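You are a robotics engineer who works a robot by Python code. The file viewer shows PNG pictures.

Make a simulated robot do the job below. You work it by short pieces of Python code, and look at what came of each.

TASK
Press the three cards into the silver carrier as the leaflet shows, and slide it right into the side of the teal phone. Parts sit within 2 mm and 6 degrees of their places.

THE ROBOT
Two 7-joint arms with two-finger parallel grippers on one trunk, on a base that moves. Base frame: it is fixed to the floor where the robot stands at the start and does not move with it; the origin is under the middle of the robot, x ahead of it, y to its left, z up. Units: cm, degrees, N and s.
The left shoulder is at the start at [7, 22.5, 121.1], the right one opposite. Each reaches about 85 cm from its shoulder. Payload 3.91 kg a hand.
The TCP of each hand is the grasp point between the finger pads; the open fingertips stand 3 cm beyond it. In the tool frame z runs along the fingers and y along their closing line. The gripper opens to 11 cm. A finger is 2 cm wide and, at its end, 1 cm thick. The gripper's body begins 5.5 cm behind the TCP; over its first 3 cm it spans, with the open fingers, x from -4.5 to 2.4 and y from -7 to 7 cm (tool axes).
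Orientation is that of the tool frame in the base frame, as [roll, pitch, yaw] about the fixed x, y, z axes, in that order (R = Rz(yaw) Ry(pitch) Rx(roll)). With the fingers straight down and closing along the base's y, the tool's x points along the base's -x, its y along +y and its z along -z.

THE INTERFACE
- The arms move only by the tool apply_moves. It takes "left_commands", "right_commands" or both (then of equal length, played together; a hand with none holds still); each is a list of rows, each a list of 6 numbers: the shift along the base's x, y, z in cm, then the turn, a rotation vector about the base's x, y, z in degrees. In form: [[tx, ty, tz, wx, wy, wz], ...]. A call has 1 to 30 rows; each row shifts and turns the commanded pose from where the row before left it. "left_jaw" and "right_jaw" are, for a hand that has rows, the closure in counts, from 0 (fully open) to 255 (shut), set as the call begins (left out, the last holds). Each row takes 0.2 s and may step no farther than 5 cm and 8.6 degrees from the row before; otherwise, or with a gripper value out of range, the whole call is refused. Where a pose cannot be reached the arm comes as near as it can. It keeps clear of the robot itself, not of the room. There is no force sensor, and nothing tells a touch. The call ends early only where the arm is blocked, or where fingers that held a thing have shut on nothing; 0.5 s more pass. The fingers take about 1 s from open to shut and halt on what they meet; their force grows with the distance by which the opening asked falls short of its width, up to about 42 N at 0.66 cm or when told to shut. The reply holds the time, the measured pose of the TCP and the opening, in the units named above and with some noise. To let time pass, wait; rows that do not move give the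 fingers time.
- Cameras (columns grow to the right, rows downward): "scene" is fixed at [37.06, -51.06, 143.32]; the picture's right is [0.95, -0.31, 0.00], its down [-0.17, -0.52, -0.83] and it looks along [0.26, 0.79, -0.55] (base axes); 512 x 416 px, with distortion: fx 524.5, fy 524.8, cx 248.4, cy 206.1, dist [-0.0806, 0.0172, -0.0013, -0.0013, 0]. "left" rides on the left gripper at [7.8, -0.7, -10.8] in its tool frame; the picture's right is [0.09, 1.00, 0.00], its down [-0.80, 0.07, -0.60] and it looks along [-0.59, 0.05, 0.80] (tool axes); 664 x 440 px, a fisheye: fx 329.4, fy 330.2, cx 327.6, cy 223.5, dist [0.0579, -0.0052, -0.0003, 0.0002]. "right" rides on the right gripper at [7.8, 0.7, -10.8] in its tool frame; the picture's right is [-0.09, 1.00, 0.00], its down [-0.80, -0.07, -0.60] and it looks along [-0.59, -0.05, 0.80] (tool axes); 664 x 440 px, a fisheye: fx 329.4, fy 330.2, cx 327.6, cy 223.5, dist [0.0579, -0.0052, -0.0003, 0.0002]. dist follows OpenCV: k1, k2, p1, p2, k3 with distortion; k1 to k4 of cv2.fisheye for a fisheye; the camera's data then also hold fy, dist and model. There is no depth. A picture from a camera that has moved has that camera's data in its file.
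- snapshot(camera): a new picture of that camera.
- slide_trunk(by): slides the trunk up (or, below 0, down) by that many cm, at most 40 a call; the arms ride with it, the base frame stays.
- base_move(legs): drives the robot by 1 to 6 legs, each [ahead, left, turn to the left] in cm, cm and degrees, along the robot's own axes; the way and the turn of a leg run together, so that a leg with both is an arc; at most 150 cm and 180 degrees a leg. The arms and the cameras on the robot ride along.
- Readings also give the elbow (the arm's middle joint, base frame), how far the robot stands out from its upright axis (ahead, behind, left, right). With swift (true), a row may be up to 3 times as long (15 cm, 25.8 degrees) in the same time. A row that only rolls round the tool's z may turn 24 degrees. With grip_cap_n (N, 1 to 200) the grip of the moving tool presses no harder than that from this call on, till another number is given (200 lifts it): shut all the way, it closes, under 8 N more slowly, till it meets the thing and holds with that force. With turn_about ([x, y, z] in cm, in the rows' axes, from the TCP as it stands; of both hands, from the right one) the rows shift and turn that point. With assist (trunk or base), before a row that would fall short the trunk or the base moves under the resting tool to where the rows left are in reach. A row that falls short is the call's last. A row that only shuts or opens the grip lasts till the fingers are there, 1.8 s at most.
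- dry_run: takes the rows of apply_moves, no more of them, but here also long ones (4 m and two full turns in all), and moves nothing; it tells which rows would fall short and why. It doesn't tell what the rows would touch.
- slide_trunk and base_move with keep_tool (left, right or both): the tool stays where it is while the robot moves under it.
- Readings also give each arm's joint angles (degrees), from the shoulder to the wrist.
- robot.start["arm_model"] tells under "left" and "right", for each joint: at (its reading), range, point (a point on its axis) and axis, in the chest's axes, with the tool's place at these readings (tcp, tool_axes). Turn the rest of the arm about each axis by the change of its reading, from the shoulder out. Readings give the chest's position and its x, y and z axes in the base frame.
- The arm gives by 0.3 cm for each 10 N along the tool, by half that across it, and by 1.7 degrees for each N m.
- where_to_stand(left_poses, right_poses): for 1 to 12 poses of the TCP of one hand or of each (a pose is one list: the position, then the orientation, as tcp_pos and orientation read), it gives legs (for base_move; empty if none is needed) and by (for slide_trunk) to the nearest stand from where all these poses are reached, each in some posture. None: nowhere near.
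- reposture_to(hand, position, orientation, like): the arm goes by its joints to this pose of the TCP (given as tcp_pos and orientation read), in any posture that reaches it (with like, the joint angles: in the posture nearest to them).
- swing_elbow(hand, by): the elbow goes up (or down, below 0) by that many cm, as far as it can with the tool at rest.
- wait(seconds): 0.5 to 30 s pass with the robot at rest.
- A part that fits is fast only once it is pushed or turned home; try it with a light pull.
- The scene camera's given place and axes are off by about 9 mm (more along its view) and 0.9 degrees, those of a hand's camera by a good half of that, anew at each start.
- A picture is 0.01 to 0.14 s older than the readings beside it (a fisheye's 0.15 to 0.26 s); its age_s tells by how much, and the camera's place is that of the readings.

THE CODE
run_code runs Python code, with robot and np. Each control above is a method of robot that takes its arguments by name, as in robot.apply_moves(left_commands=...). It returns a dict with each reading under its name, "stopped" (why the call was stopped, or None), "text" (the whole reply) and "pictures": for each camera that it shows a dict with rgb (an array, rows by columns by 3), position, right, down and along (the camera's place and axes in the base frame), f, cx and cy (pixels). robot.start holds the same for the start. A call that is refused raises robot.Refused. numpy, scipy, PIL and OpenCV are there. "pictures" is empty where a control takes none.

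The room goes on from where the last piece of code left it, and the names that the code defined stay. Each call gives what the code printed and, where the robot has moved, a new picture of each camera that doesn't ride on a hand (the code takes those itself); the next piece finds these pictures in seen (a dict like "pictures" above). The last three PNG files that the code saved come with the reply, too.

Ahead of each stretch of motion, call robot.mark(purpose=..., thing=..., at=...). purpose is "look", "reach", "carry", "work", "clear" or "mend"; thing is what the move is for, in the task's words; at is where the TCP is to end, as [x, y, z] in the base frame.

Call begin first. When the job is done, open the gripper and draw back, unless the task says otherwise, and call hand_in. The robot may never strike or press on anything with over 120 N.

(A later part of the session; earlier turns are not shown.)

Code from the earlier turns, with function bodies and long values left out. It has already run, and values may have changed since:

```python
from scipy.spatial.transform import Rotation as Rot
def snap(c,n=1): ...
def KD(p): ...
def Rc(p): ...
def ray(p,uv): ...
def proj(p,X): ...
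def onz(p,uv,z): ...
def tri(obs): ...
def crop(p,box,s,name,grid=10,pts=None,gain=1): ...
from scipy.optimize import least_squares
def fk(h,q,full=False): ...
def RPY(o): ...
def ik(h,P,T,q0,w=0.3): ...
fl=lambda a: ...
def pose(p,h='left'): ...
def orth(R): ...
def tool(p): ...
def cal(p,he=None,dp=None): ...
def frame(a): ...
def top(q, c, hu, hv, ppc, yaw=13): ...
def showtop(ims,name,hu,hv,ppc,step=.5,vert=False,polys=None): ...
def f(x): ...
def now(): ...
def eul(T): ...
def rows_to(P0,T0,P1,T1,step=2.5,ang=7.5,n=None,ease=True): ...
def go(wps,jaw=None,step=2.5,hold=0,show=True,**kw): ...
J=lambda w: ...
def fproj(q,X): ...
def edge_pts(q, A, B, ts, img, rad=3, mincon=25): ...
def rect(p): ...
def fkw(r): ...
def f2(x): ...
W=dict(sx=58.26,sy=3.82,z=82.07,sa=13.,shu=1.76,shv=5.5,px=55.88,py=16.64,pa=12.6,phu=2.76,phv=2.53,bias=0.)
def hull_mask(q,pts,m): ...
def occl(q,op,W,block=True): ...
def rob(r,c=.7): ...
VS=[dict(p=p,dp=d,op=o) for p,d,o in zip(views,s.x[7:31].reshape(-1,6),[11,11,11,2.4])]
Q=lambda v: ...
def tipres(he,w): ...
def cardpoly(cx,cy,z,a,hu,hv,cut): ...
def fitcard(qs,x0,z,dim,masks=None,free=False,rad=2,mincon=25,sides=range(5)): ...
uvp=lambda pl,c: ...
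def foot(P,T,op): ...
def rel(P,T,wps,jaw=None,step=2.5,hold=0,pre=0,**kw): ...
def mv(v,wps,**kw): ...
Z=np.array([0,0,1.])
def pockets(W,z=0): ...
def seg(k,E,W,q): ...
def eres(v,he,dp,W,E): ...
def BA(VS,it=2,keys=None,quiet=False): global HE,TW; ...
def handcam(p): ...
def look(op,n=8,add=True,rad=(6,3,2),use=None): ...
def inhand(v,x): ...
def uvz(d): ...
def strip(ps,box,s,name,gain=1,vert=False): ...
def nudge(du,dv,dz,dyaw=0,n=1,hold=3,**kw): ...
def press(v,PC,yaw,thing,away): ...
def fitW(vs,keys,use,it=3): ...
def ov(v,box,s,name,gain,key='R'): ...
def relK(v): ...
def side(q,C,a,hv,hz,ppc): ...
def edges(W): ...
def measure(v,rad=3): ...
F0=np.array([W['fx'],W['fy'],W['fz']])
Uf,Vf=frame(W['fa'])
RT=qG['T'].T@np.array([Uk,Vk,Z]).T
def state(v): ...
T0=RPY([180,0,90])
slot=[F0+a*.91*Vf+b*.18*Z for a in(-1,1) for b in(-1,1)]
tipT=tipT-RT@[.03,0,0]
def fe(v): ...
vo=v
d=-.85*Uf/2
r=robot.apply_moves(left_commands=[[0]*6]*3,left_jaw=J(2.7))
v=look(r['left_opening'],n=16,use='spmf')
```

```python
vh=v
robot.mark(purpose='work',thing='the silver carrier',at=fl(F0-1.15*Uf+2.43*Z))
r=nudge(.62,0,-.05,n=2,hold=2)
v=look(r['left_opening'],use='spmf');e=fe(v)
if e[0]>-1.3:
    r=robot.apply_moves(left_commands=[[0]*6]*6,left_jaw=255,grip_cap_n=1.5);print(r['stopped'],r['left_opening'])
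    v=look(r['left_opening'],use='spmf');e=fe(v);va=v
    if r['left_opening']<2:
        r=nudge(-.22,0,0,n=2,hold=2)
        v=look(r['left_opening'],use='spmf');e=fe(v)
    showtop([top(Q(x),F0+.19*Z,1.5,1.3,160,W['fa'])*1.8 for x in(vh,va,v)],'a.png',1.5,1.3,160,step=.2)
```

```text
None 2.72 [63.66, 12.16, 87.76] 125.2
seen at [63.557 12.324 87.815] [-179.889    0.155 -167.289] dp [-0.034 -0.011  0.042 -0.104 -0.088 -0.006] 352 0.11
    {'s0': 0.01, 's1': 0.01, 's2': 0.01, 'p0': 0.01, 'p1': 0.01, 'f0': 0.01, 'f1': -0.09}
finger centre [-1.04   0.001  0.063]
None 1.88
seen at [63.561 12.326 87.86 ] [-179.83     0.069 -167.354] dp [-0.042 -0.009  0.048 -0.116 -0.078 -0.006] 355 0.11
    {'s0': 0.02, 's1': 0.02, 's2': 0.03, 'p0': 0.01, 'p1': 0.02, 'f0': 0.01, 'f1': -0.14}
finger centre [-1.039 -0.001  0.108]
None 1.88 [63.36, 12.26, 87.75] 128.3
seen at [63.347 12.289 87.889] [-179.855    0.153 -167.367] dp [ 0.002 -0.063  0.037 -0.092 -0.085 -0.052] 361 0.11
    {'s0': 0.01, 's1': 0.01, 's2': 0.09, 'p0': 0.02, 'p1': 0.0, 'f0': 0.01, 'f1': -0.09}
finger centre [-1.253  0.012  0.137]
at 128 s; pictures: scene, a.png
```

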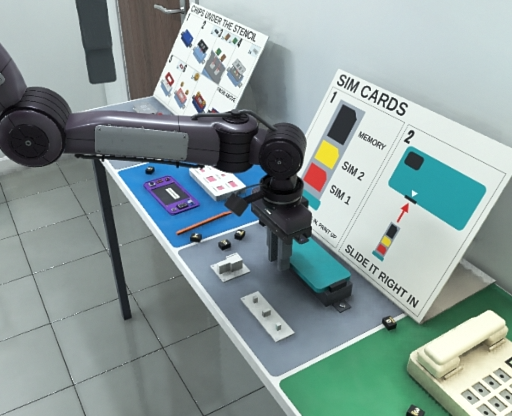

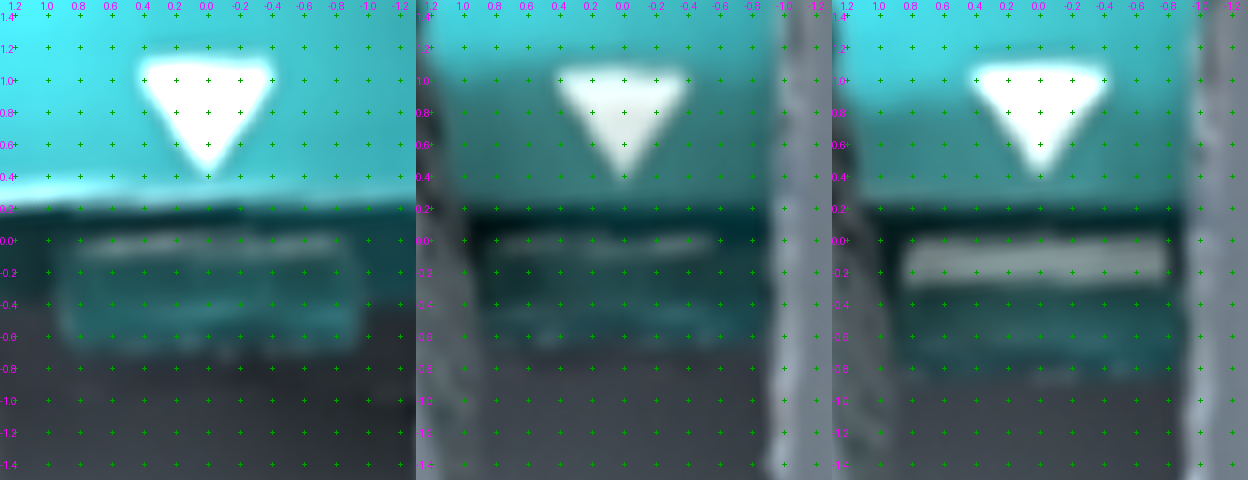

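```python
robot.mark(purpose='mend',thing='the silver carrier',at=fl(F0-5.6*Uf+2.43*Z))
d=(-2*Uf-.03*Z)/5
r=robot.apply_moves(left_commands=[[0]*6]*2+[fl(np.r_[d,0,0,0])]*5+[[0]*6],left_jaw=255,grip_cap_n=10);print(r['stopped'],r['left_opening'])
v=look(r['left_opening'],use='spmf');e=fe(v);G=[v['p']]
r=nudge(-4.75-e[0],-.6*e[1],-.6*(e[2]-.12),n=4,hold=2)
HELD=[T0@(tipT+RT@[u,w,z])+3*Z for u in(-4.7,0.55) for w in(-1.05,1.05) for z in(-.2,.1)]
v=look(r['left_opening'],use='spmf');e=fe(v);G.append(v['p'])
strip(G,(290,180,365,275),8,'b.png',1.4)
```

```text
None 1.85
seen at [61.565 11.888 87.8  ] [-179.999    0.039 -167.288] dp [ 0.161  0.058  0.117  0.035 -0.081 -0.05 ] 551 0.11
    {'s0': -0.0, 's1': -0.03, 's2': 0.2, 's3': 0.0, 'p0': 0.03, 'p1': 0.08, 'p3': -0.01, 'f0': -0.05, 'f1': -0.01}
finger centre [-3.083  0.018  0.048]
None 1.85 [59.64, 11.37, 87.6] 131.3
seen at [59.642 11.456 87.735] [-179.807    0.137 -167.385] dp [-0.123 -0.024 -0.034 -0.075 -0.076 -0.071] 528 0.11
    {'s0': 0.01, 's1': 0.02, 's2': 0.16, 's3': 0.01, 'p0': 0.11, 'p1': 0.06, 'p3': 0.01, 'm0': 0.02, 'f1': -0.09}
finger centre [-5.05   0.012 -0.017]
at 131 s; pictures: scene, b.png
```

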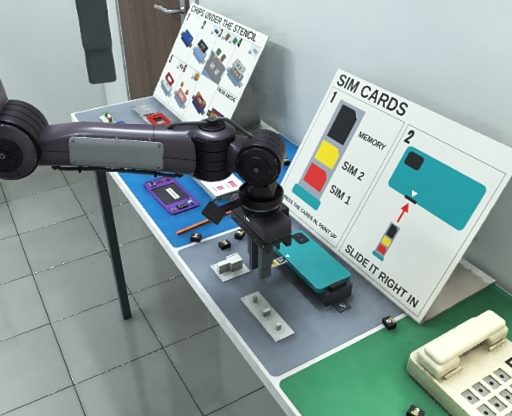

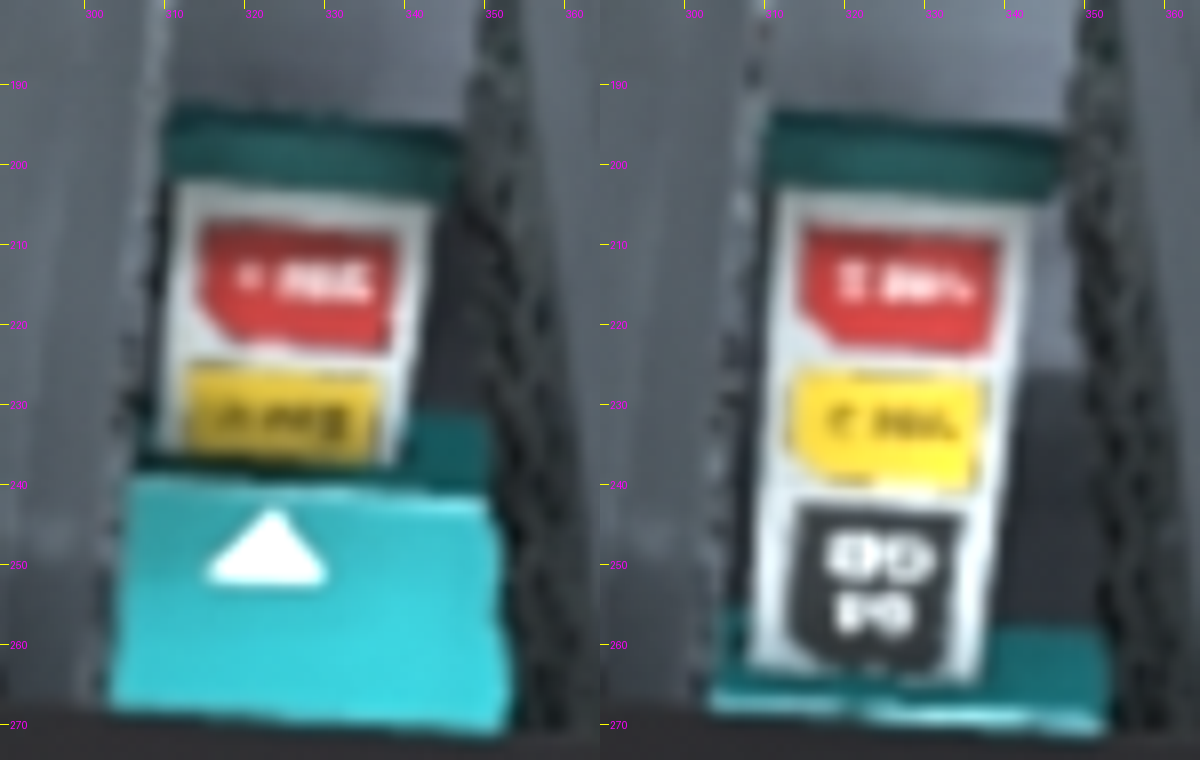

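```python
vm=v
r=nudge(-.36,0,0.02,n=1,hold=2)
v=look(r['left_opening'],use='spmf');e=fe(v)
crop(v['p'],(290,185,360,275),11,'b.png',gain=1.4,pts=fproj(Q(v),slot),grid=5)
# carrier pose in the hand from the card outlines, compared with the first grip
def fitcar(v,x0):
    q=Q(v);img=q['rgb'].min(2);A=np.array([Uf,Vf,Z]).T;x=np.array(x0,float)
    L=[]
    for du,d in[(0,(.76,.56,.3)),(W['u2'],(.46,.635,.25)),(W['u1'],(.46,.635,.25))]:
        pl=cardpoly(du-.91,0,.07,0,*d);L+=[(pl[i],pl[(i+1)%5]) for i in(0,1,2,4)]
    Xf=lambda x,p:F0+A@(x[:3]+Rot.from_euler('yz',x[3:5],degrees=True).apply(p))
    for rd in(4,2.5,2):
        M=[(a,b)+edge_pts(q,Xf(x,a),Xf(x,b),np.linspace(.15,.85,14),img,rd,15)[:3] for a,b in L]
        def F(x):return np.concatenate([rob((((fproj(q,Xf(x,a)+(Xf(x,b)-Xf(x,a))*t[:,None])-m)*n).sum(1)+x[5])/.5) for a,b,t,m,n in M if len(t)]+[[x[3]/3]])
        x=least_squares(F,x).x
    return x
print(fitcar(v,[-.15,0,0,0,0,0]),fitcar(vm,[.2,0,0,0,0,0]))
v0=[x for x in VS if abs(Q(x)['P'][0]-59.695)<.004][0];print(fitcar(v0,[-.2,0,0,0,0,0]))
```

```text
None 1.85 [59.25, 11.37, 87.74] 132.0
seen at [59.338 11.359 87.762] [-179.844    0.061 -167.37 ] dp [-0.033 -0.037 -0.067 -0.023 -0.064 -0.069] 550 0.11
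    {'s0': 0.01, 's1': 0.01, 's2': 0.11, 's3': 0.01, 'p0': 0.02, 'p1': 0.01, 'p3': 0.02, 'm0': 0.01, 'f1': -0.08}
finger centre [-5.372 -0.015  0.01 ]
[-0.315 -0.003  0.243  0.316  0.471  0.005] [ 0.07   0.027  0.192 -0.769  0.485 -0.06 ]
[-0.388 -0.018  0.151  1.793  0.785  0.019]
at 132 s; pictures: scene, b.png
```

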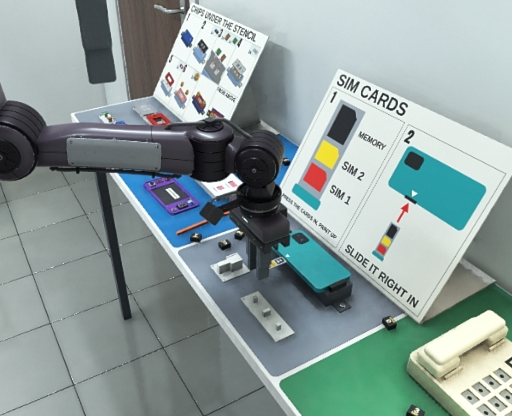

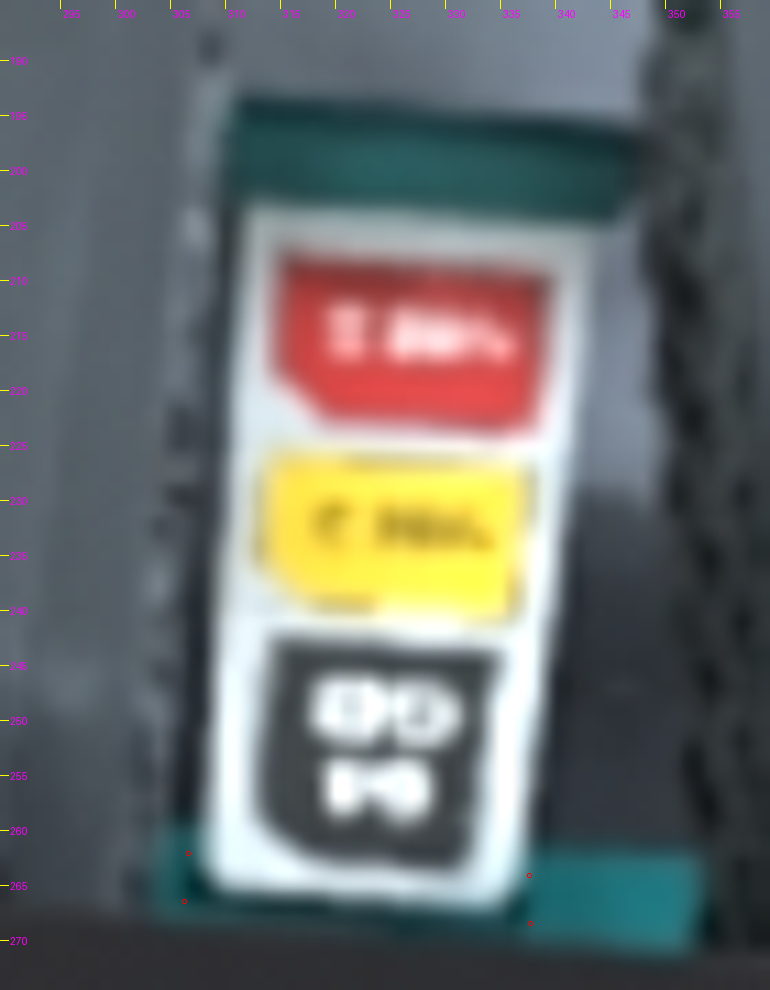

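```python
robot.mark(purpose='work',thing='the silver carrier',at=fl(F0-1.3*Uf+2.43*Z))
d=.8*Uf/4
r=robot.apply_moves(left_commands=[[0,0,-.04,0,0,0]]+[fl(np.r_[d,0,0,0])]*4+[[0]*6])
v=look(r['left_opening'],use='spmf');e=fe(v);G=[v['p']];print(fitcar(v,[.5,0,.2,0,0,0]))
strip(G,(290,180,365,275),8,'b.png',1.4)
```

```text
seen at [59.986 11.554 87.716] [-179.844    0.056 -167.401] dp [-0.217 -0.094 -0.006 -0.199 -0.013 -0.019] 547 0.11
    {'s0': 0.01, 's1': 0.02, 's2': 0.13, 's3': 0.01, 'p0': 0.11, 'p1': 0.1, 'p3': 0.02, 'm0': 0.01, 'f0': 0.01, 'f1': 0.01}
finger centre [-4.697  0.033 -0.036]
[0.315 0.037 0.269 0.157 0.525 0.07 ]
at 133 s; pictures: scene, b.png
```

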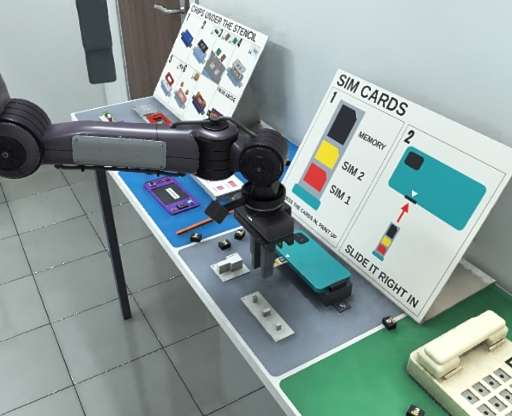

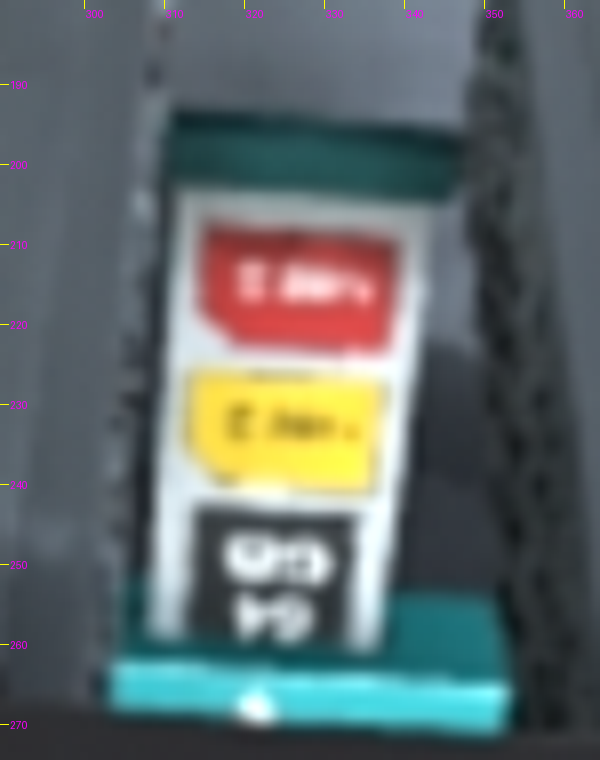

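```python
r=nudge(-1.45-e[0],-.02,.06,n=8,hold=1)
v=look(r['left_opening'],use='spmf');e=fe(v);G=[v['p']]
d=(-2.3-e[0])*Uf/2
r=robot.apply_moves(left_commands=[[0]*6]*3+[fl(np.r_[d,0,0,0])]*2+[[0]*6],left_jaw=J(2.5));HELD=None
v=look(r['left_opening'],use='spmf');e=fe(v);G.append(v['p'])
showtop([top(Q(v),F0+.19*Z,1.5,1.3,160,W['fa'])*1.8],'a.png',1.5,1.3,160,step=.2)
strip(G,(290,180,365,250),8,'b.png',1.6)
```

```text
None 1.85 [63.39, 12.32, 87.69] 135.2
seen at [63.185 12.261 87.838] [-179.872   -0.029 -167.343] dp [-0.32  -0.125  0.068 -0.023 -0.042 -0.103] 361 0.11
    {'s0': 0.02, 's1': 0.01, 's2': 0.01, 'p0': 0.02, 'p1': 0.03, 'p3': 0.09, 'f0': 0.11, 'f1': -0.14}
finger centre [-1.424  0.02   0.086]
seen at [62.632 12.207 87.896] [-179.809    0.26  -167.318] dp [ 0.131  0.033  0.007 -0.05  -0.052 -0.029] 510 0.1
    {'s0': 0.02, 's1': 0.0, 's2': 0.15, 's3': 0.02, 'p0': 0.02, 'p1': 0.07, 'p3': 0.01, 'f0': 0.02, 'f1': 0.03}
finger centre [-1.964  0.087  0.144]
at 137 s; pictures: scene, a.png, b.png
```

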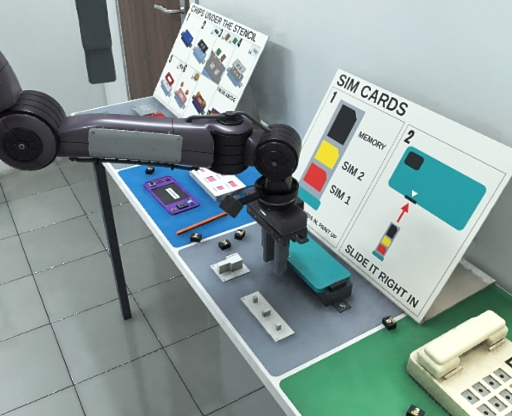

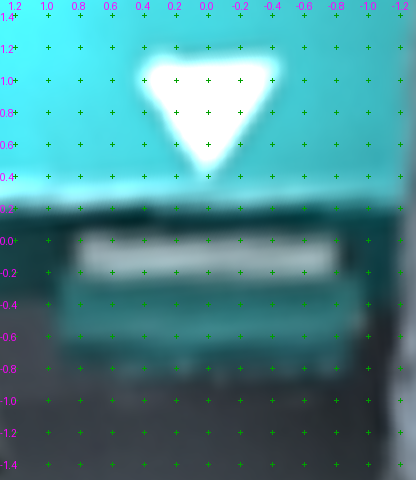

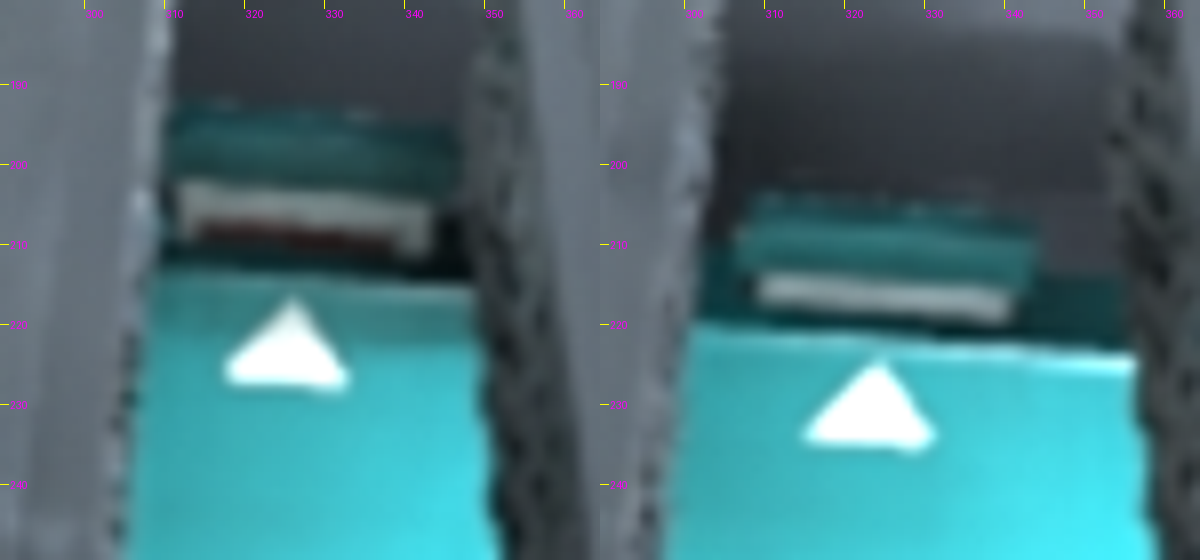

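```python
d=(1.2*Uf-.1*Z-.07*Vf)/4
r=robot.apply_moves(left_commands=[[0]*6]*3+[fl(np.r_[d,0,0,0])]*4+[[0]*6]*2,left_jaw=255,grip_cap_n=20);print(r['stopped'],r['left_opening'],r['left_joint angles'])
v=look(r['left_opening'],use='spmf');e=fe(v)
r=nudge(.35,0,0,n=2,hold=3);print(r['left_joint angles'])
v=look(r['left_opening'],use='spmf');e=fe(v)
```

```text
None 0.0 [23.5, -2.9, -9.9, 60.9, -16.9, -84.6, 39.6]
seen at [63.171 12.176 87.788] [-179.904   -0.436 -167.481] dp [-0.035 -0.021  0.003 -0.051 -0.057  0.013] 406 0.11
    {'s0': 0.01, 's1': 0.01, 's2': 0.01, 's3': 0.12, 'p0': 0.02, 'p1': 0.01, 'p3': 0.11, 'f0': 0.02, 'f1': -0.08}
finger centre [-1.474 -0.058  0.036]
None 0.0 [63.34, 12.07, 87.51] 142.1
[24.5, -3.1, -9.9, 58.9, -16.8, -84.5, 39.3]
seen at [63.222 12.152 87.599] [ 179.955   -1.096 -167.581] dp [-0.073  0.028  0.128 -0.056 -0.041  0.012] 404 0.09
    {'s0': 0.01, 's1': 0.01, 's2': 0.02, 's3': 0.01, 'p0': 0.01, 'p1': 0.01, 'p3': 0.01, 'f0': 0.01, 'f1': -0.04}
finger centre [-1.458 -0.087 -0.153]
at 142 s; pictures: scene
```

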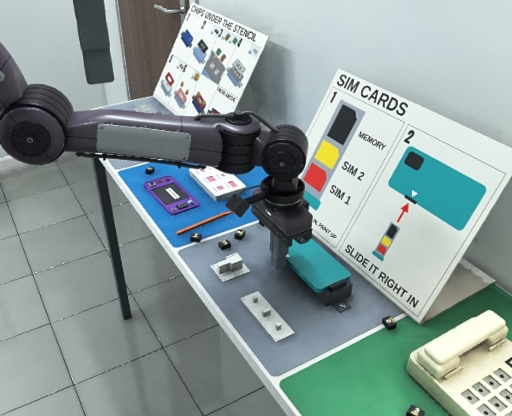

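```python
print(r['text'])
showtop([top(Q(VS[i]),F0+.57*Z+5.5*Uf,7.5,4,70,W['fa']) for i in(8,13)],'a.png',7.5,4,70,step=1)
showtop([top(Q(VS[i]),np.r_[(F0+9*Uf)[:2],82.07],6,4,70,W['fa']) for i in(8,13,22)],'b.png',6,4,70,step=1)
q=Q(VS[13]);crop(q,(0,0,664,440),2,'c.png',grid=50)
```

```text
time: 142.1
left_tcp_pos: [63.34, 12.07, 87.51]
left_orientation: [179.8, -1.1, -167.6]
left_opening: 0.0
left_joint angles: [24.5, -3.1, -9.9, 58.9, -16.8, -84.5, 39.3]
left_elbow: [29.29, 20.35, 112.41]
right_tcp_pos: [38.16, -5.47, 131.89]
right_orientation: [180.0, -0.1, -180.0]
right_opening: 11.0
right_joint angles: [136.2, 28.2, -92.3, 127.1, -79.3, 44.2, -167.6]
right_elbow: [34.3, -35.13, 158.67]
left joints allow a turn about the tool's z of: [340.0, -100.0]
trunk travel left (down, up): [-88.5, 5.5]
robot x, y, heading: [7.57, -0.16, -0.1]
stands out: [60.6, 26.5, 28.2, 41.1]
chest position: [8.13, -0.14, 138.95]
chest axes: [[1.0, 0.0, 0.0], [0.0, 1.0, 0.0008], [0.0, -0.0008, 1.0]]
at 142 s; pictures: a.png, b.png, c.png
```

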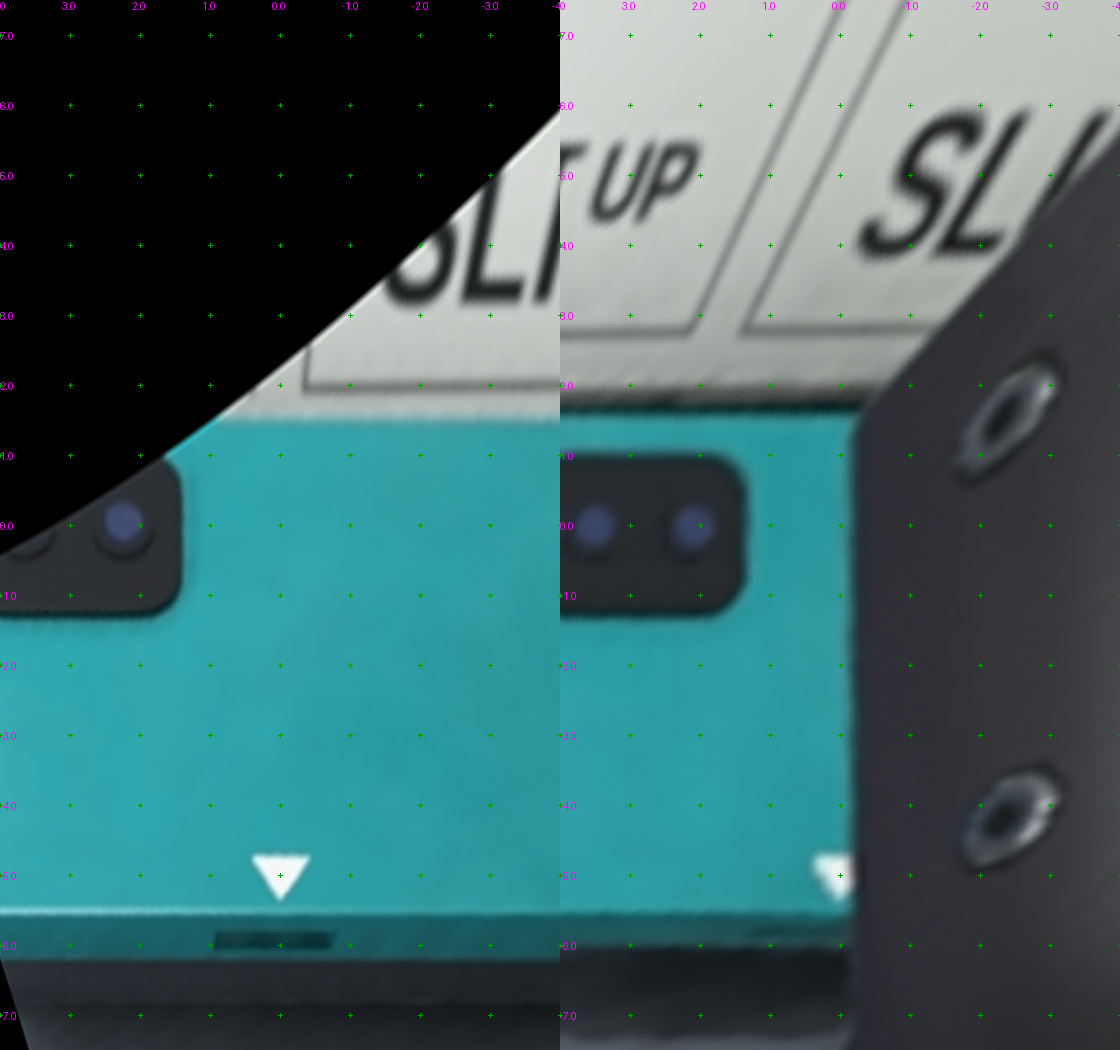

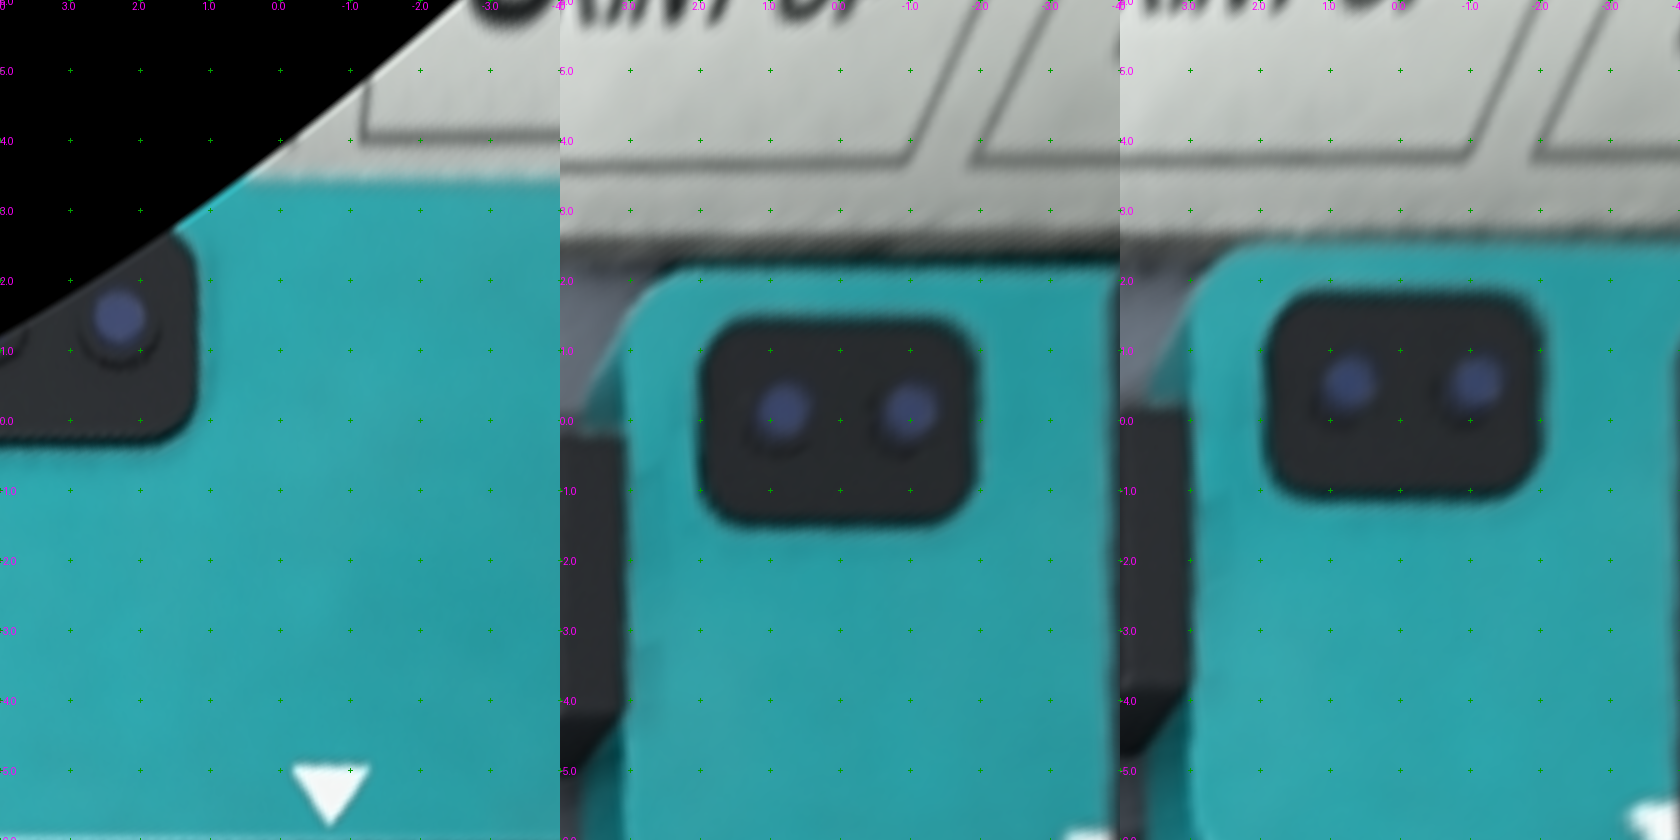

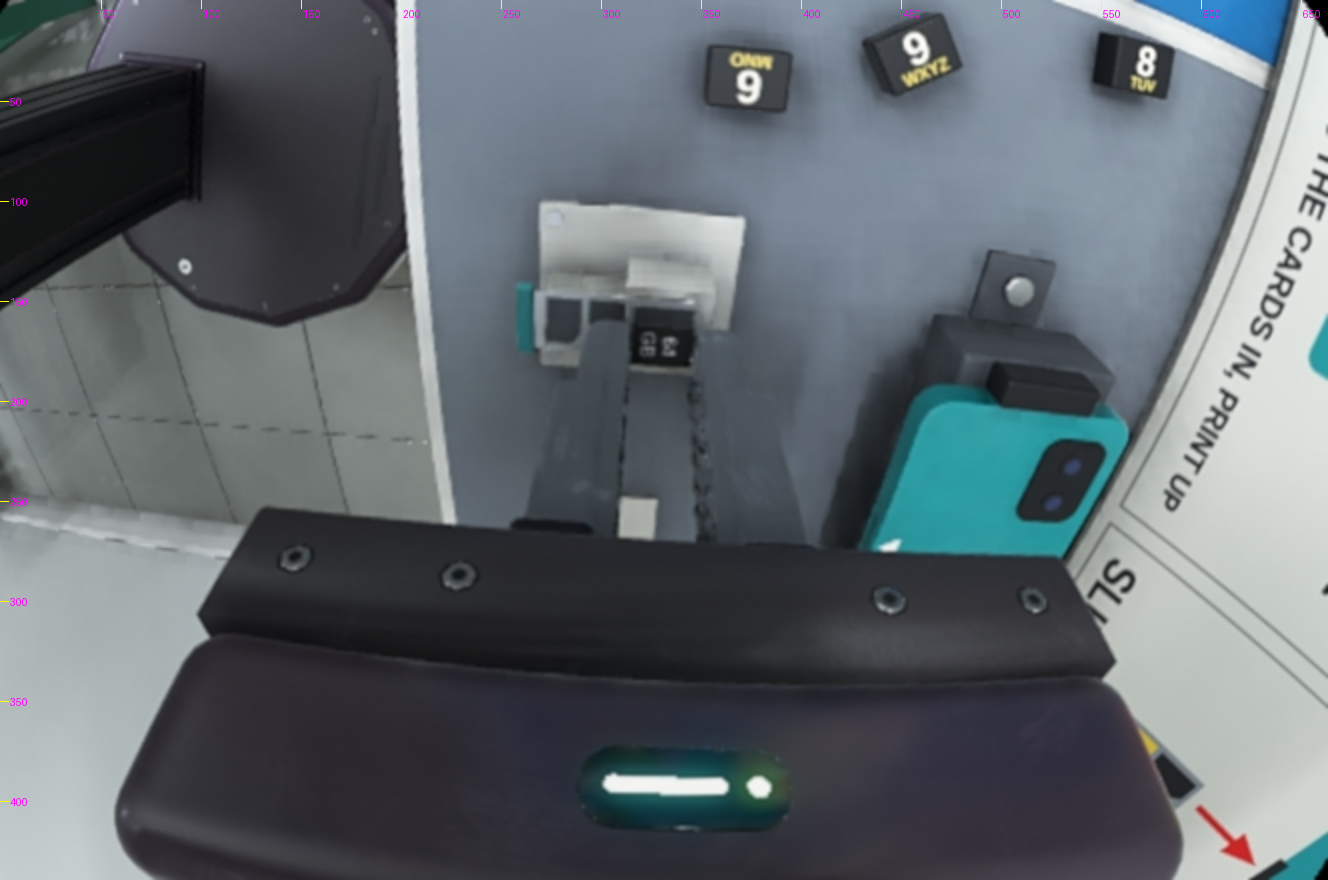

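```python
robot.mark(purpose='clear',thing='the silver carrier',at=fl(F0-1.8*Uf+2.5*Z))
d=-1.25*Uf/3
r=robot.apply_moves(left_commands=[fl(np.r_[d,0,0,0])]*3)
r=robot.apply_moves(left_commands=[[0]*6]*3,left_jaw=J(2.7));print(r['chest axes'])
v=look(r['left_opening'],n=16,use='spmf');e=fe(v);vh2=v
showtop([top(Q(x),F0+.19*Z,1.5,1.3,200,W['fa'])*2 for x in(vh,v)],'a.png',1.5,1.3,200,step=.2)
us=np.arange(.4,-1.3,-.05);print(us.round(2))
for x in(vo,vh,v):
    a=top(Q(x),F0+.19*Z-.45*Uf,.85,.6,20,W['fa']).mean(1);print('R',a[:,0].round(0));print('G',a[:,1].round(0))
```

```text
[[1.0, 0.0, -0.0037], [0.0, 1.0, 0.0002], [0.0037, -0.0002, 1.0]]
seen at [62.854 12.188 87.714] [-179.843    0.1   -167.297] dp [-0.115  0.001  0.04   0.105 -0.028  0.123] 474 0.1
    {'s0': 0.02, 's1': 0.01, 's2': 0.11, 's3': 0.01, 'p0': 0.01, 'p1': 0.07, 'p3': 0.02, 'f0': 0.09, 'f1': -0.1, 'f2': -1.21}
finger centre [-1.757  0.021 -0.038]
[ 0.4   0.35  0.3   0.25  0.2   0.15  0.1   0.05  0.   -0.05 -0.1  -0.15 -0.2  -0.25 -0.3  -0.35 -0.4  -0.45 -0.5  -0.55 -0.6  -0.65 -0.7  -0.75 -0.8  -0.85
 -0.9  -0.95 -1.   -1.05 -1.1  -1.15 -1.2  -1.25]
R [ 54.  64.  68.  55.  32.  16.  18.  35.  55.  70.  75.  74.  71.  70.  79.  97. 113. 119. 113.  95.  68.  44.  33.  32.  33.  35.  36.  32.  24.  18.  20.
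  25.  28.  28.]
G [119. 124. 120.  97.  64.  38.  32.  37.  44.  46.  41.  35.  32.  38.  59.  89. 116. 129. 128. 114.  94.  76.  69.  70.  72.  74.  74.  68.  58.  50.  47.
  46.  43.  37.]
R [50. 59. 64. 52. 29. 11. 10. 25. 42. 46. 36. 24. 19. 18. 19. 21. 24. 25. 22. 20. 22. 26. 26. 24. 23. 24. 25. 26. 27. 28. 28. 29. 30. 30.]
G [115. 119. 116.  95.  62.  36.  30.  43.  59.  64.  57.  49.  46.  46.  48.  52.  56.  58.  54.  49.  46.  44.  38.  31.  27.  27.  28.  29.  31.  31.  32.
  32.  33.  34.]
R [52. 63. 71. 58. 32. 10. 10. 26. 43. 47. 36. 26. 20. 20. 20. 22. 23. 24. 22. 21. 23. 25. 24. 22. 22. 23. 24. 25. 27. 28. 28. 28. 29. 29.]
G [116. 123. 123. 101.  65.  36.  30.  44.  60.  66.  58.  50.  48.  48.  50.  52.  55.  56.  53.  49.  46.  43.  36.  29.  26.  26.  26.  28.  30.  31.  31.
  32.  32.  33.]
at 144 s; pictures: scene, a.png
```

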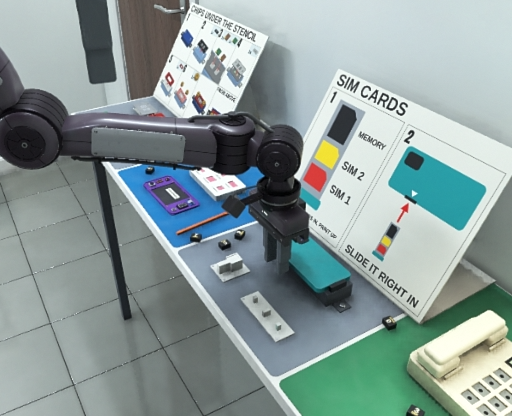

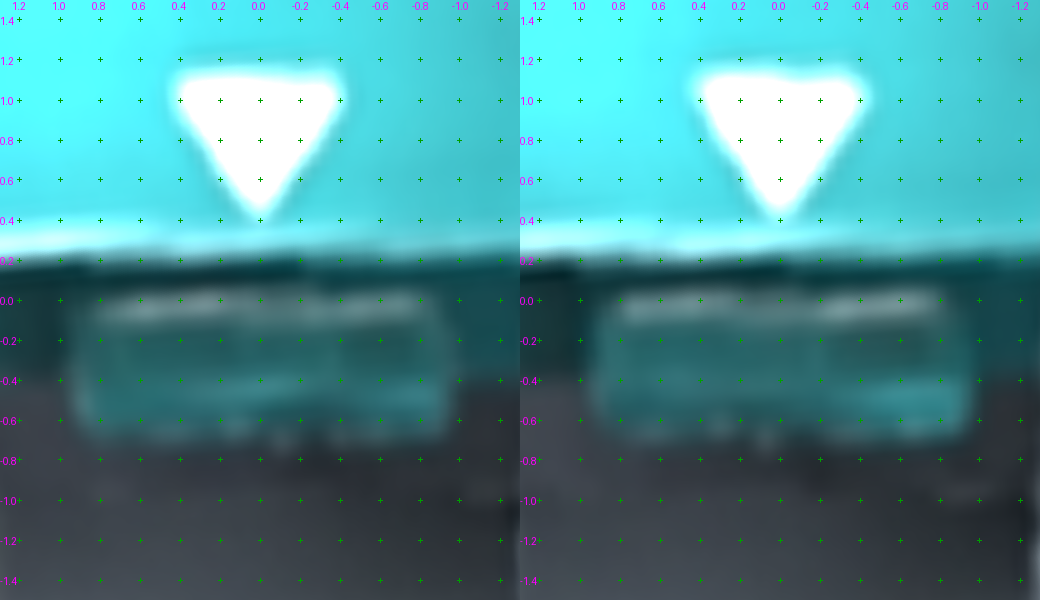

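```python
def band(x):
    a=top(Q(x),F0+.19*Z-.2*Uf,.4,.6,20,W['fa']).mean(1);print('   R',a[:,0].round(0))
robot.mark(purpose='work',thing='the silver carrier',at=fl(F0-1.2*Uf+2.43*Z))
r=nudge(.5,-.01,.03,n=2,hold=2)
v=look(r['left_opening'],use='spmf');e=fe(v);band(v);print(r['chest axes'])
r=robot.apply_moves(left_commands=[[0]*6]*6,left_jaw=255,grip_cap_n=1);print(r['stopped'],r['left_opening'],r['chest axes'],r['left_joint angles'])
v=look(r['left_opening'],use='spmf');e=fe(v);va=v;band(v)
if r['left_opening']<2:
    r=nudge(-.05,0,0,n=1,hold=3);print(r['chest axes'],r['left_joint angles'])
    v=look(r['left_opening'],use='spmf');e=fe(v);band(v)
showtop([top(Q(x),F0+.19*Z,1.5,1.3,160,W['fa'])*2 for x in(vh2,va,v)],'a.png',1.5,1.3,160,step=.2)
```

```text
None 2.74 [63.36, 12.24, 87.74] 145.2
seen at [63.314 12.252 87.7  ] [-179.673    0.053 -167.353] dp [-0.041 -0.023  0.02  -0.161 -0.079 -0.013] 362 0.09
    {'s0': 0.01, 's1': 0.01, 's2': 0.09, 'p0': 0.02, 'p1': 0.04, 'f0': 0.01, 'f1': -0.1}
finger centre [-1.297 -0.026 -0.052]
   R [17.  7.  7. 20. 36. 42. 33. 23. 18. 16. 16. 17. 22. 27. 26. 22.]
[[1.0, 0.0, -0.0037], [0.0, 1.0, 0.0002], [0.0037, -0.0002, 1.0]]
None 1.89 [[1.0, 0.0, -0.0036], [0.0, 1.0, 0.0002], [0.0036, -0.0002, 1.0]] [22.7, -2.7, -10.2, 62.2, -16.7, -84.3, 39.6]
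seen at [63.321 12.284 87.737] [-179.597    0.197 -167.39 ] dp [ 0.063 -0.007  0.123 -0.074 -0.081  0.02 ] 363 0.11
    {'s0': 0.01, 's1': 0.01, 's2': 0.02, 'p0': 0.01, 'p1': 0.11, 'f0': 0.01, 'f1': -0.09}
finger centre [-1.277  0.001 -0.015]
   R [15.  5.  5. 14. 27. 33. 27. 19. 15. 15. 15. 15. 17. 20. 21. 21.]
None 1.89 [63.23, 12.14, 87.63] 148.5
[[1.0, 0.0, -0.0036], [0.0, 1.0, 0.0001], [0.0036, -0.0001, 1.0]] [22.4, -2.7, -10.3, 62.6, -16.6, -84.4, 39.8]
seen at [63.223 12.21  87.792] [-179.644    0.24  -167.311] dp [-0.086 -0.07  -0.01  -0.064 -0.073 -0.057] 363 0.09
    {'s0': 0.01, 's1': 0.01, 's2': 0.02, 'p0': 0.01, 'p1': 0.02, 'f0': 0.02, 'f1': 0.01}
finger centre [-1.387 -0.048  0.04 ]
   R [24.  9.  6. 22. 45. 63. 62. 46. 28. 20. 18. 19. 20. 21. 22. 22.]
at 149 s; pictures: scene, a.png
```

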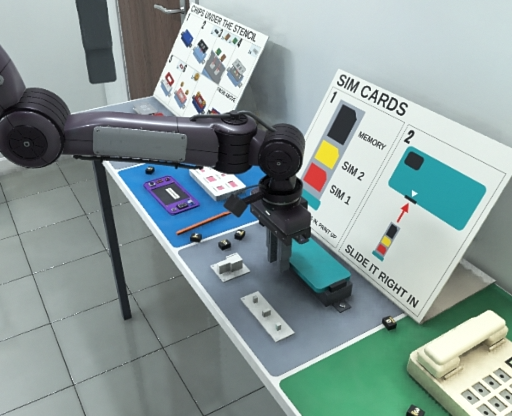

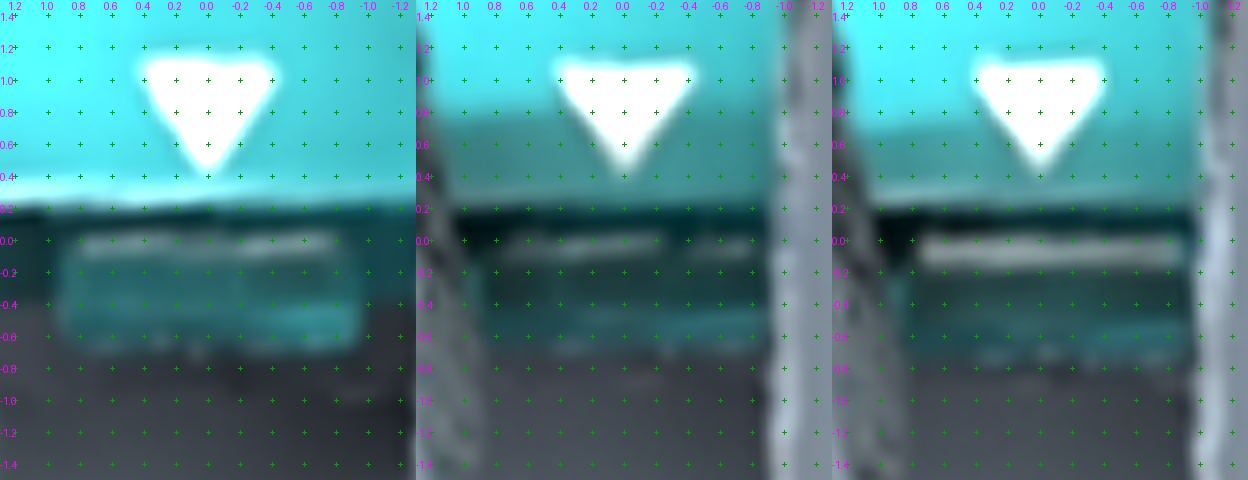

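```python
vp=v
r=robot.apply_moves(left_commands=[[0]*6]*5,left_jaw=J(2.4));print(r['stopped'],r['left_opening'],r['chest axes'])
v=look(r['left_opening'],use='spmf');e=fe(v);band(v)
showtop([top(Q(x),F0+.19*Z,1.5,1.3,160,W['fa'])*2 for x in(vh2,vp,v)],'a.png',1.5,1.3,160,step=.2)
```

```text
None 2.49 [[1.0, 0.0, -0.0037], [0.0, 1.0, 0.0002], [0.0037, -0.0002, 1.0]]
seen at [63.223 12.123 87.721] [-179.696    0.211 -167.332] dp [-0.072 -0.089 -0.061 -0.135 -0.069 -0.005] 371 0.1
    {'s0': -0.0, 's1': 0.01, 's2': 0.2, 'p0': 0.09, 'p1': 0.08, 'p3': 0.09, 'f0': 0.1, 'f1': -0.1}
finger centre [-1.408 -0.13  -0.031]
   R [23.  9.  7. 21. 43. 61. 69. 60. 42. 25. 18. 18. 20. 21. 24. 27.]
at 150 s; pictures: scene, a.png
```

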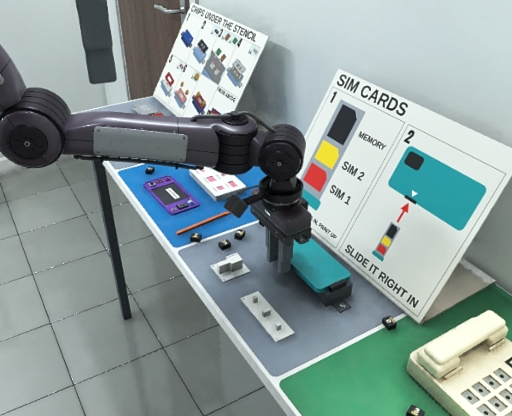

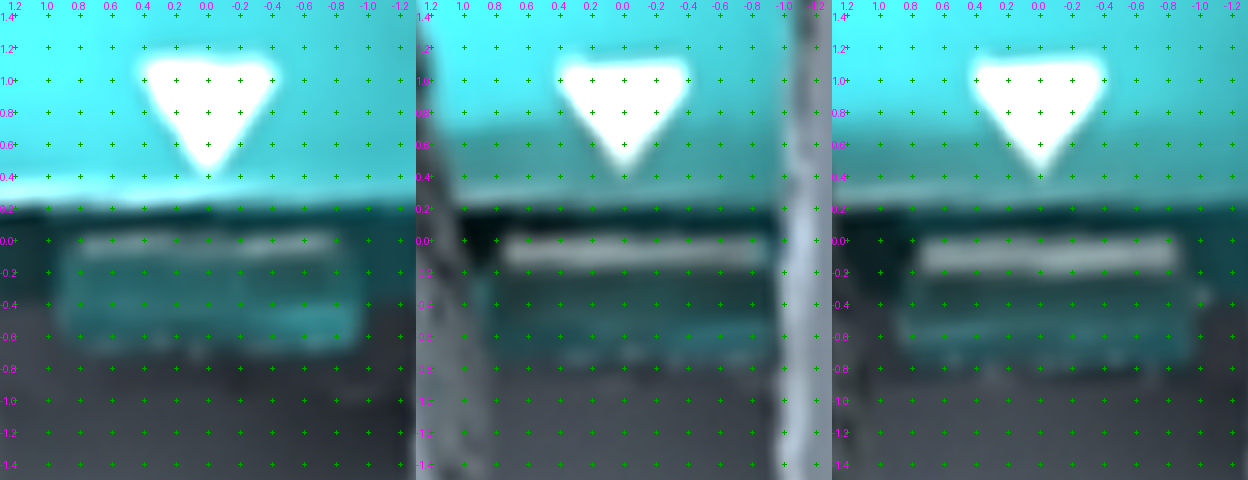

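```python
robot.mark(purpose='mend',thing='the silver carrier',at=fl(F0-5.9*Uf+2.43*Z))
r=nudge(.2,.1,.03,n=1,hold=1)
r=robot.apply_moves(left_commands=[[0]*6]*4,left_jaw=255,grip_cap_n=7);print(r['stopped'],r['left_opening'])
v=look(r['left_opening'],use='spmf');e=fe(v);band(v);vG2=v;e0=e.copy()
if 1.75<r['left_opening']<1.95:
    r=nudge(-2.4,0,.04,n=6,hold=1,left_jaw=255,grip_cap_n=10)
    v=look(r['left_opening'],use='spmf');e=fe(v);G=[v['p']]
    r=nudge(e0[0]-4.6-e[0],-.6*e[1],-.7*(e[2]-e0[2])+.02,n=5,hold=3)
    HELD=[T0@(tipT+RT@[u,w,z])+3*Z for u in(-4.7,0.55) for w in(-1.05,1.05) for z in(-.2,.1)]
    v=look(r['left_opening'],use='spmf');e=fe(v);G.append(v['p'])
    strip(G,(290,180,365,275),8,'b.png',1.4)
    S=snap('scene',6);crop(S,(250,240,310,290),14,'c.png',gain=1.3,grid=5)
```

```text
None 2.49 [63.45, 12.34, 87.73] 150.6
None 1.83
seen at [63.423 12.318 87.838] [-179.821   -0.116 -167.404] dp [-0.029 -0.136  0.053 -0.049 -0.075  0.014] 359 0.11
    {'s0': 0.01, 's1': 0.01, 's2': -0.0, 'p0': 0.02, 'p1': 0.02, 'f0': 0.01, 'f1': -0.14}
finger centre [-1.183  0.021  0.086]
   R [13.  5.  6. 18. 37. 55. 62. 59. 43. 26. 17. 16. 17. 19. 21. 24.]
None 1.83 [61.02, 11.85, 87.64] 154.3
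seen at [61.078 11.896 87.807] [-179.822   -0.094 -167.422] dp [-0.09  -0.102  0.038  0.001 -0.046 -0.101] 560 0.11
    {'s0': 0.01, 's1': -0.09, 's2': 0.1, 's3': 0.01, 'p0': 0.07, 'p1': 0.12, 'p3': 0.01, 'f0': -0.04, 'f1': -0.09, 'f3': 1.03}
finger centre [-3.563  0.126  0.055]
None 1.83 [58.9, 11.35, 87.79] 156.0
seen at [58.943 11.362 87.92 ] [-179.81    -0.169 -167.405] dp [-0.061 -0.001  0.047  0.028 -0.005 -0.044] 594 0.11
    {'s0': 0.01, 's1': 0.01, 's2': 0.01, 's3': -0.08, 'p0': 0.06, 'p1': -0.08, 'p2': 0.11, 'p3': 0.01, 'm0': 0.01, 'f1': -0.09}
finger centre [-5.766  0.074  0.168]
at 156 s; pictures: scene, b.png, c.png
```

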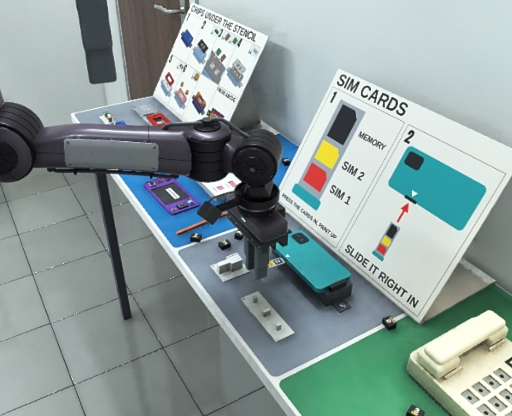

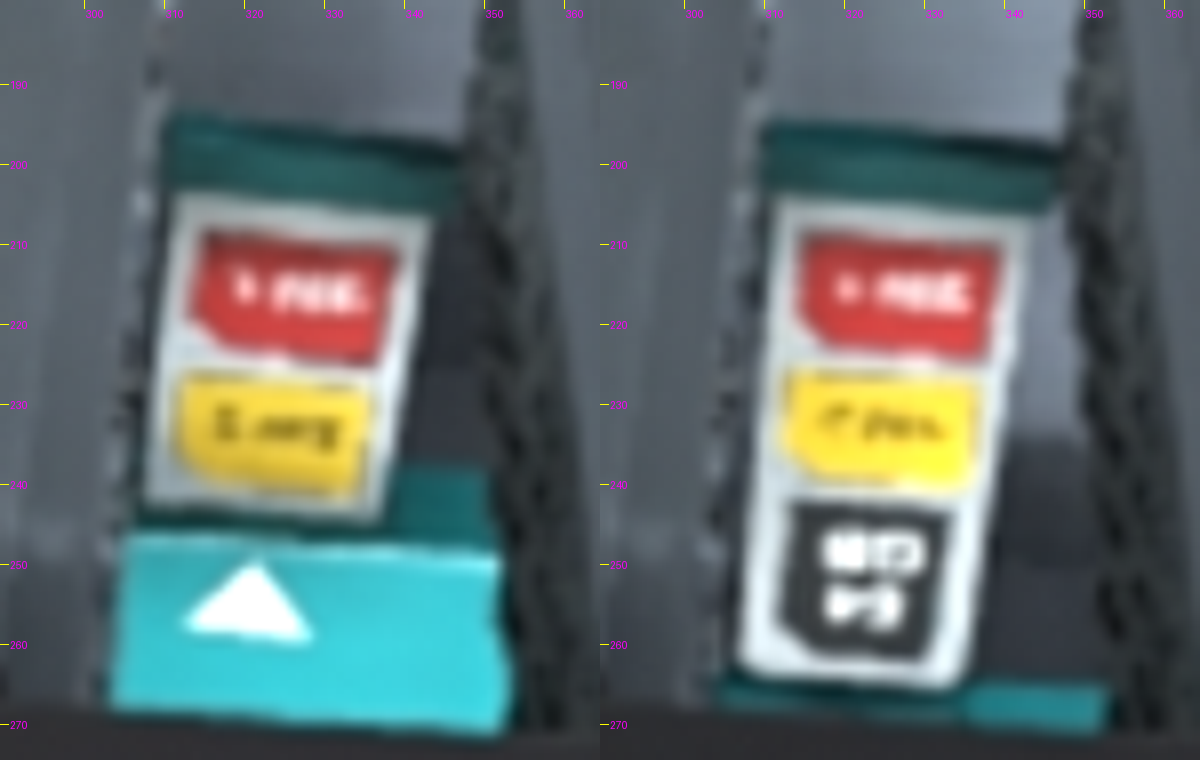

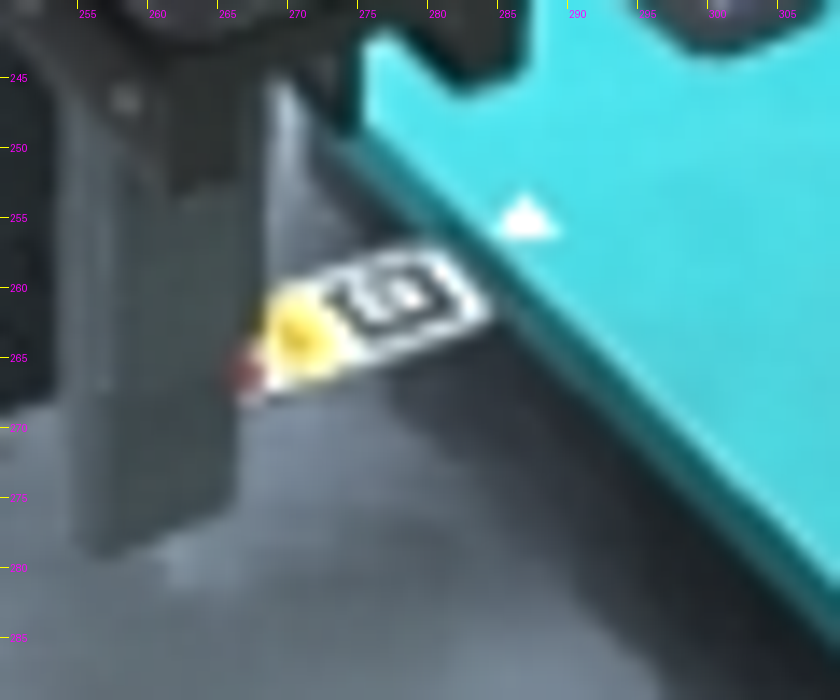

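```python
def nose(v,uv,u):
    q=Q(v);d=ray(q,uv);t=(u-(q['position']-F0)@Uf)/(d@Uf);return np.array([Uf,Vf,Z])@(q['position']+t*d-F0)
n0=nose(v0,(320.8,259.6),-.21);n1=nose(v,(320.6,264.8),e[0]+5.19);print(n0,n1)
robot.mark(purpose='work',thing='the silver carrier',at=fl(F0-1.4*Uf+2.43*Z))
r=nudge(.35,-.7*n1[1],-.7*(n1[2]-n0[2]),n=1,hold=3)
v=look(r['left_opening'],use='spmf');e=fe(v);n1=nose(v,(320.6,264.8),e[0]+5.19);print(n1);G=[v['p']]
if abs(n1[1])<.07 and abs(n1[2]-n0[2])<.07:
    r=nudge(.75,-.5*n1[1],-.5*(n1[2]-n0[2]),n=4,hold=1)
    v=look(r['left_opening'],use='spmf');e=fe(v);G.append(v['p'])
strip(G,(290,180,365,275),8,'b.png',1.4)
```

```text
[-0.21  -0.022  0.124] [-0.576 -0.011  0.294]
None 1.83 [59.2, 11.46, 87.84] 156.9
seen at [59.323 11.371 87.864] [-179.726   -0.131 -167.398] dp [-0.033 -0.099 -0.027 -0.026  0.009 -0.046] 548 0.11
    {'s0': 0.02, 's1': 0.01, 's2': 0.11, 's3': -0.09, 'p0': 0.11, 'p1': 0.07, 'p3': 0.01, 'm0': -0.09, 'f1': -0.09}
finger centre [-5.392 -0.005  0.112]
[-0.202 -0.089  0.241]
at 157 s; pictures: scene, b.png
```

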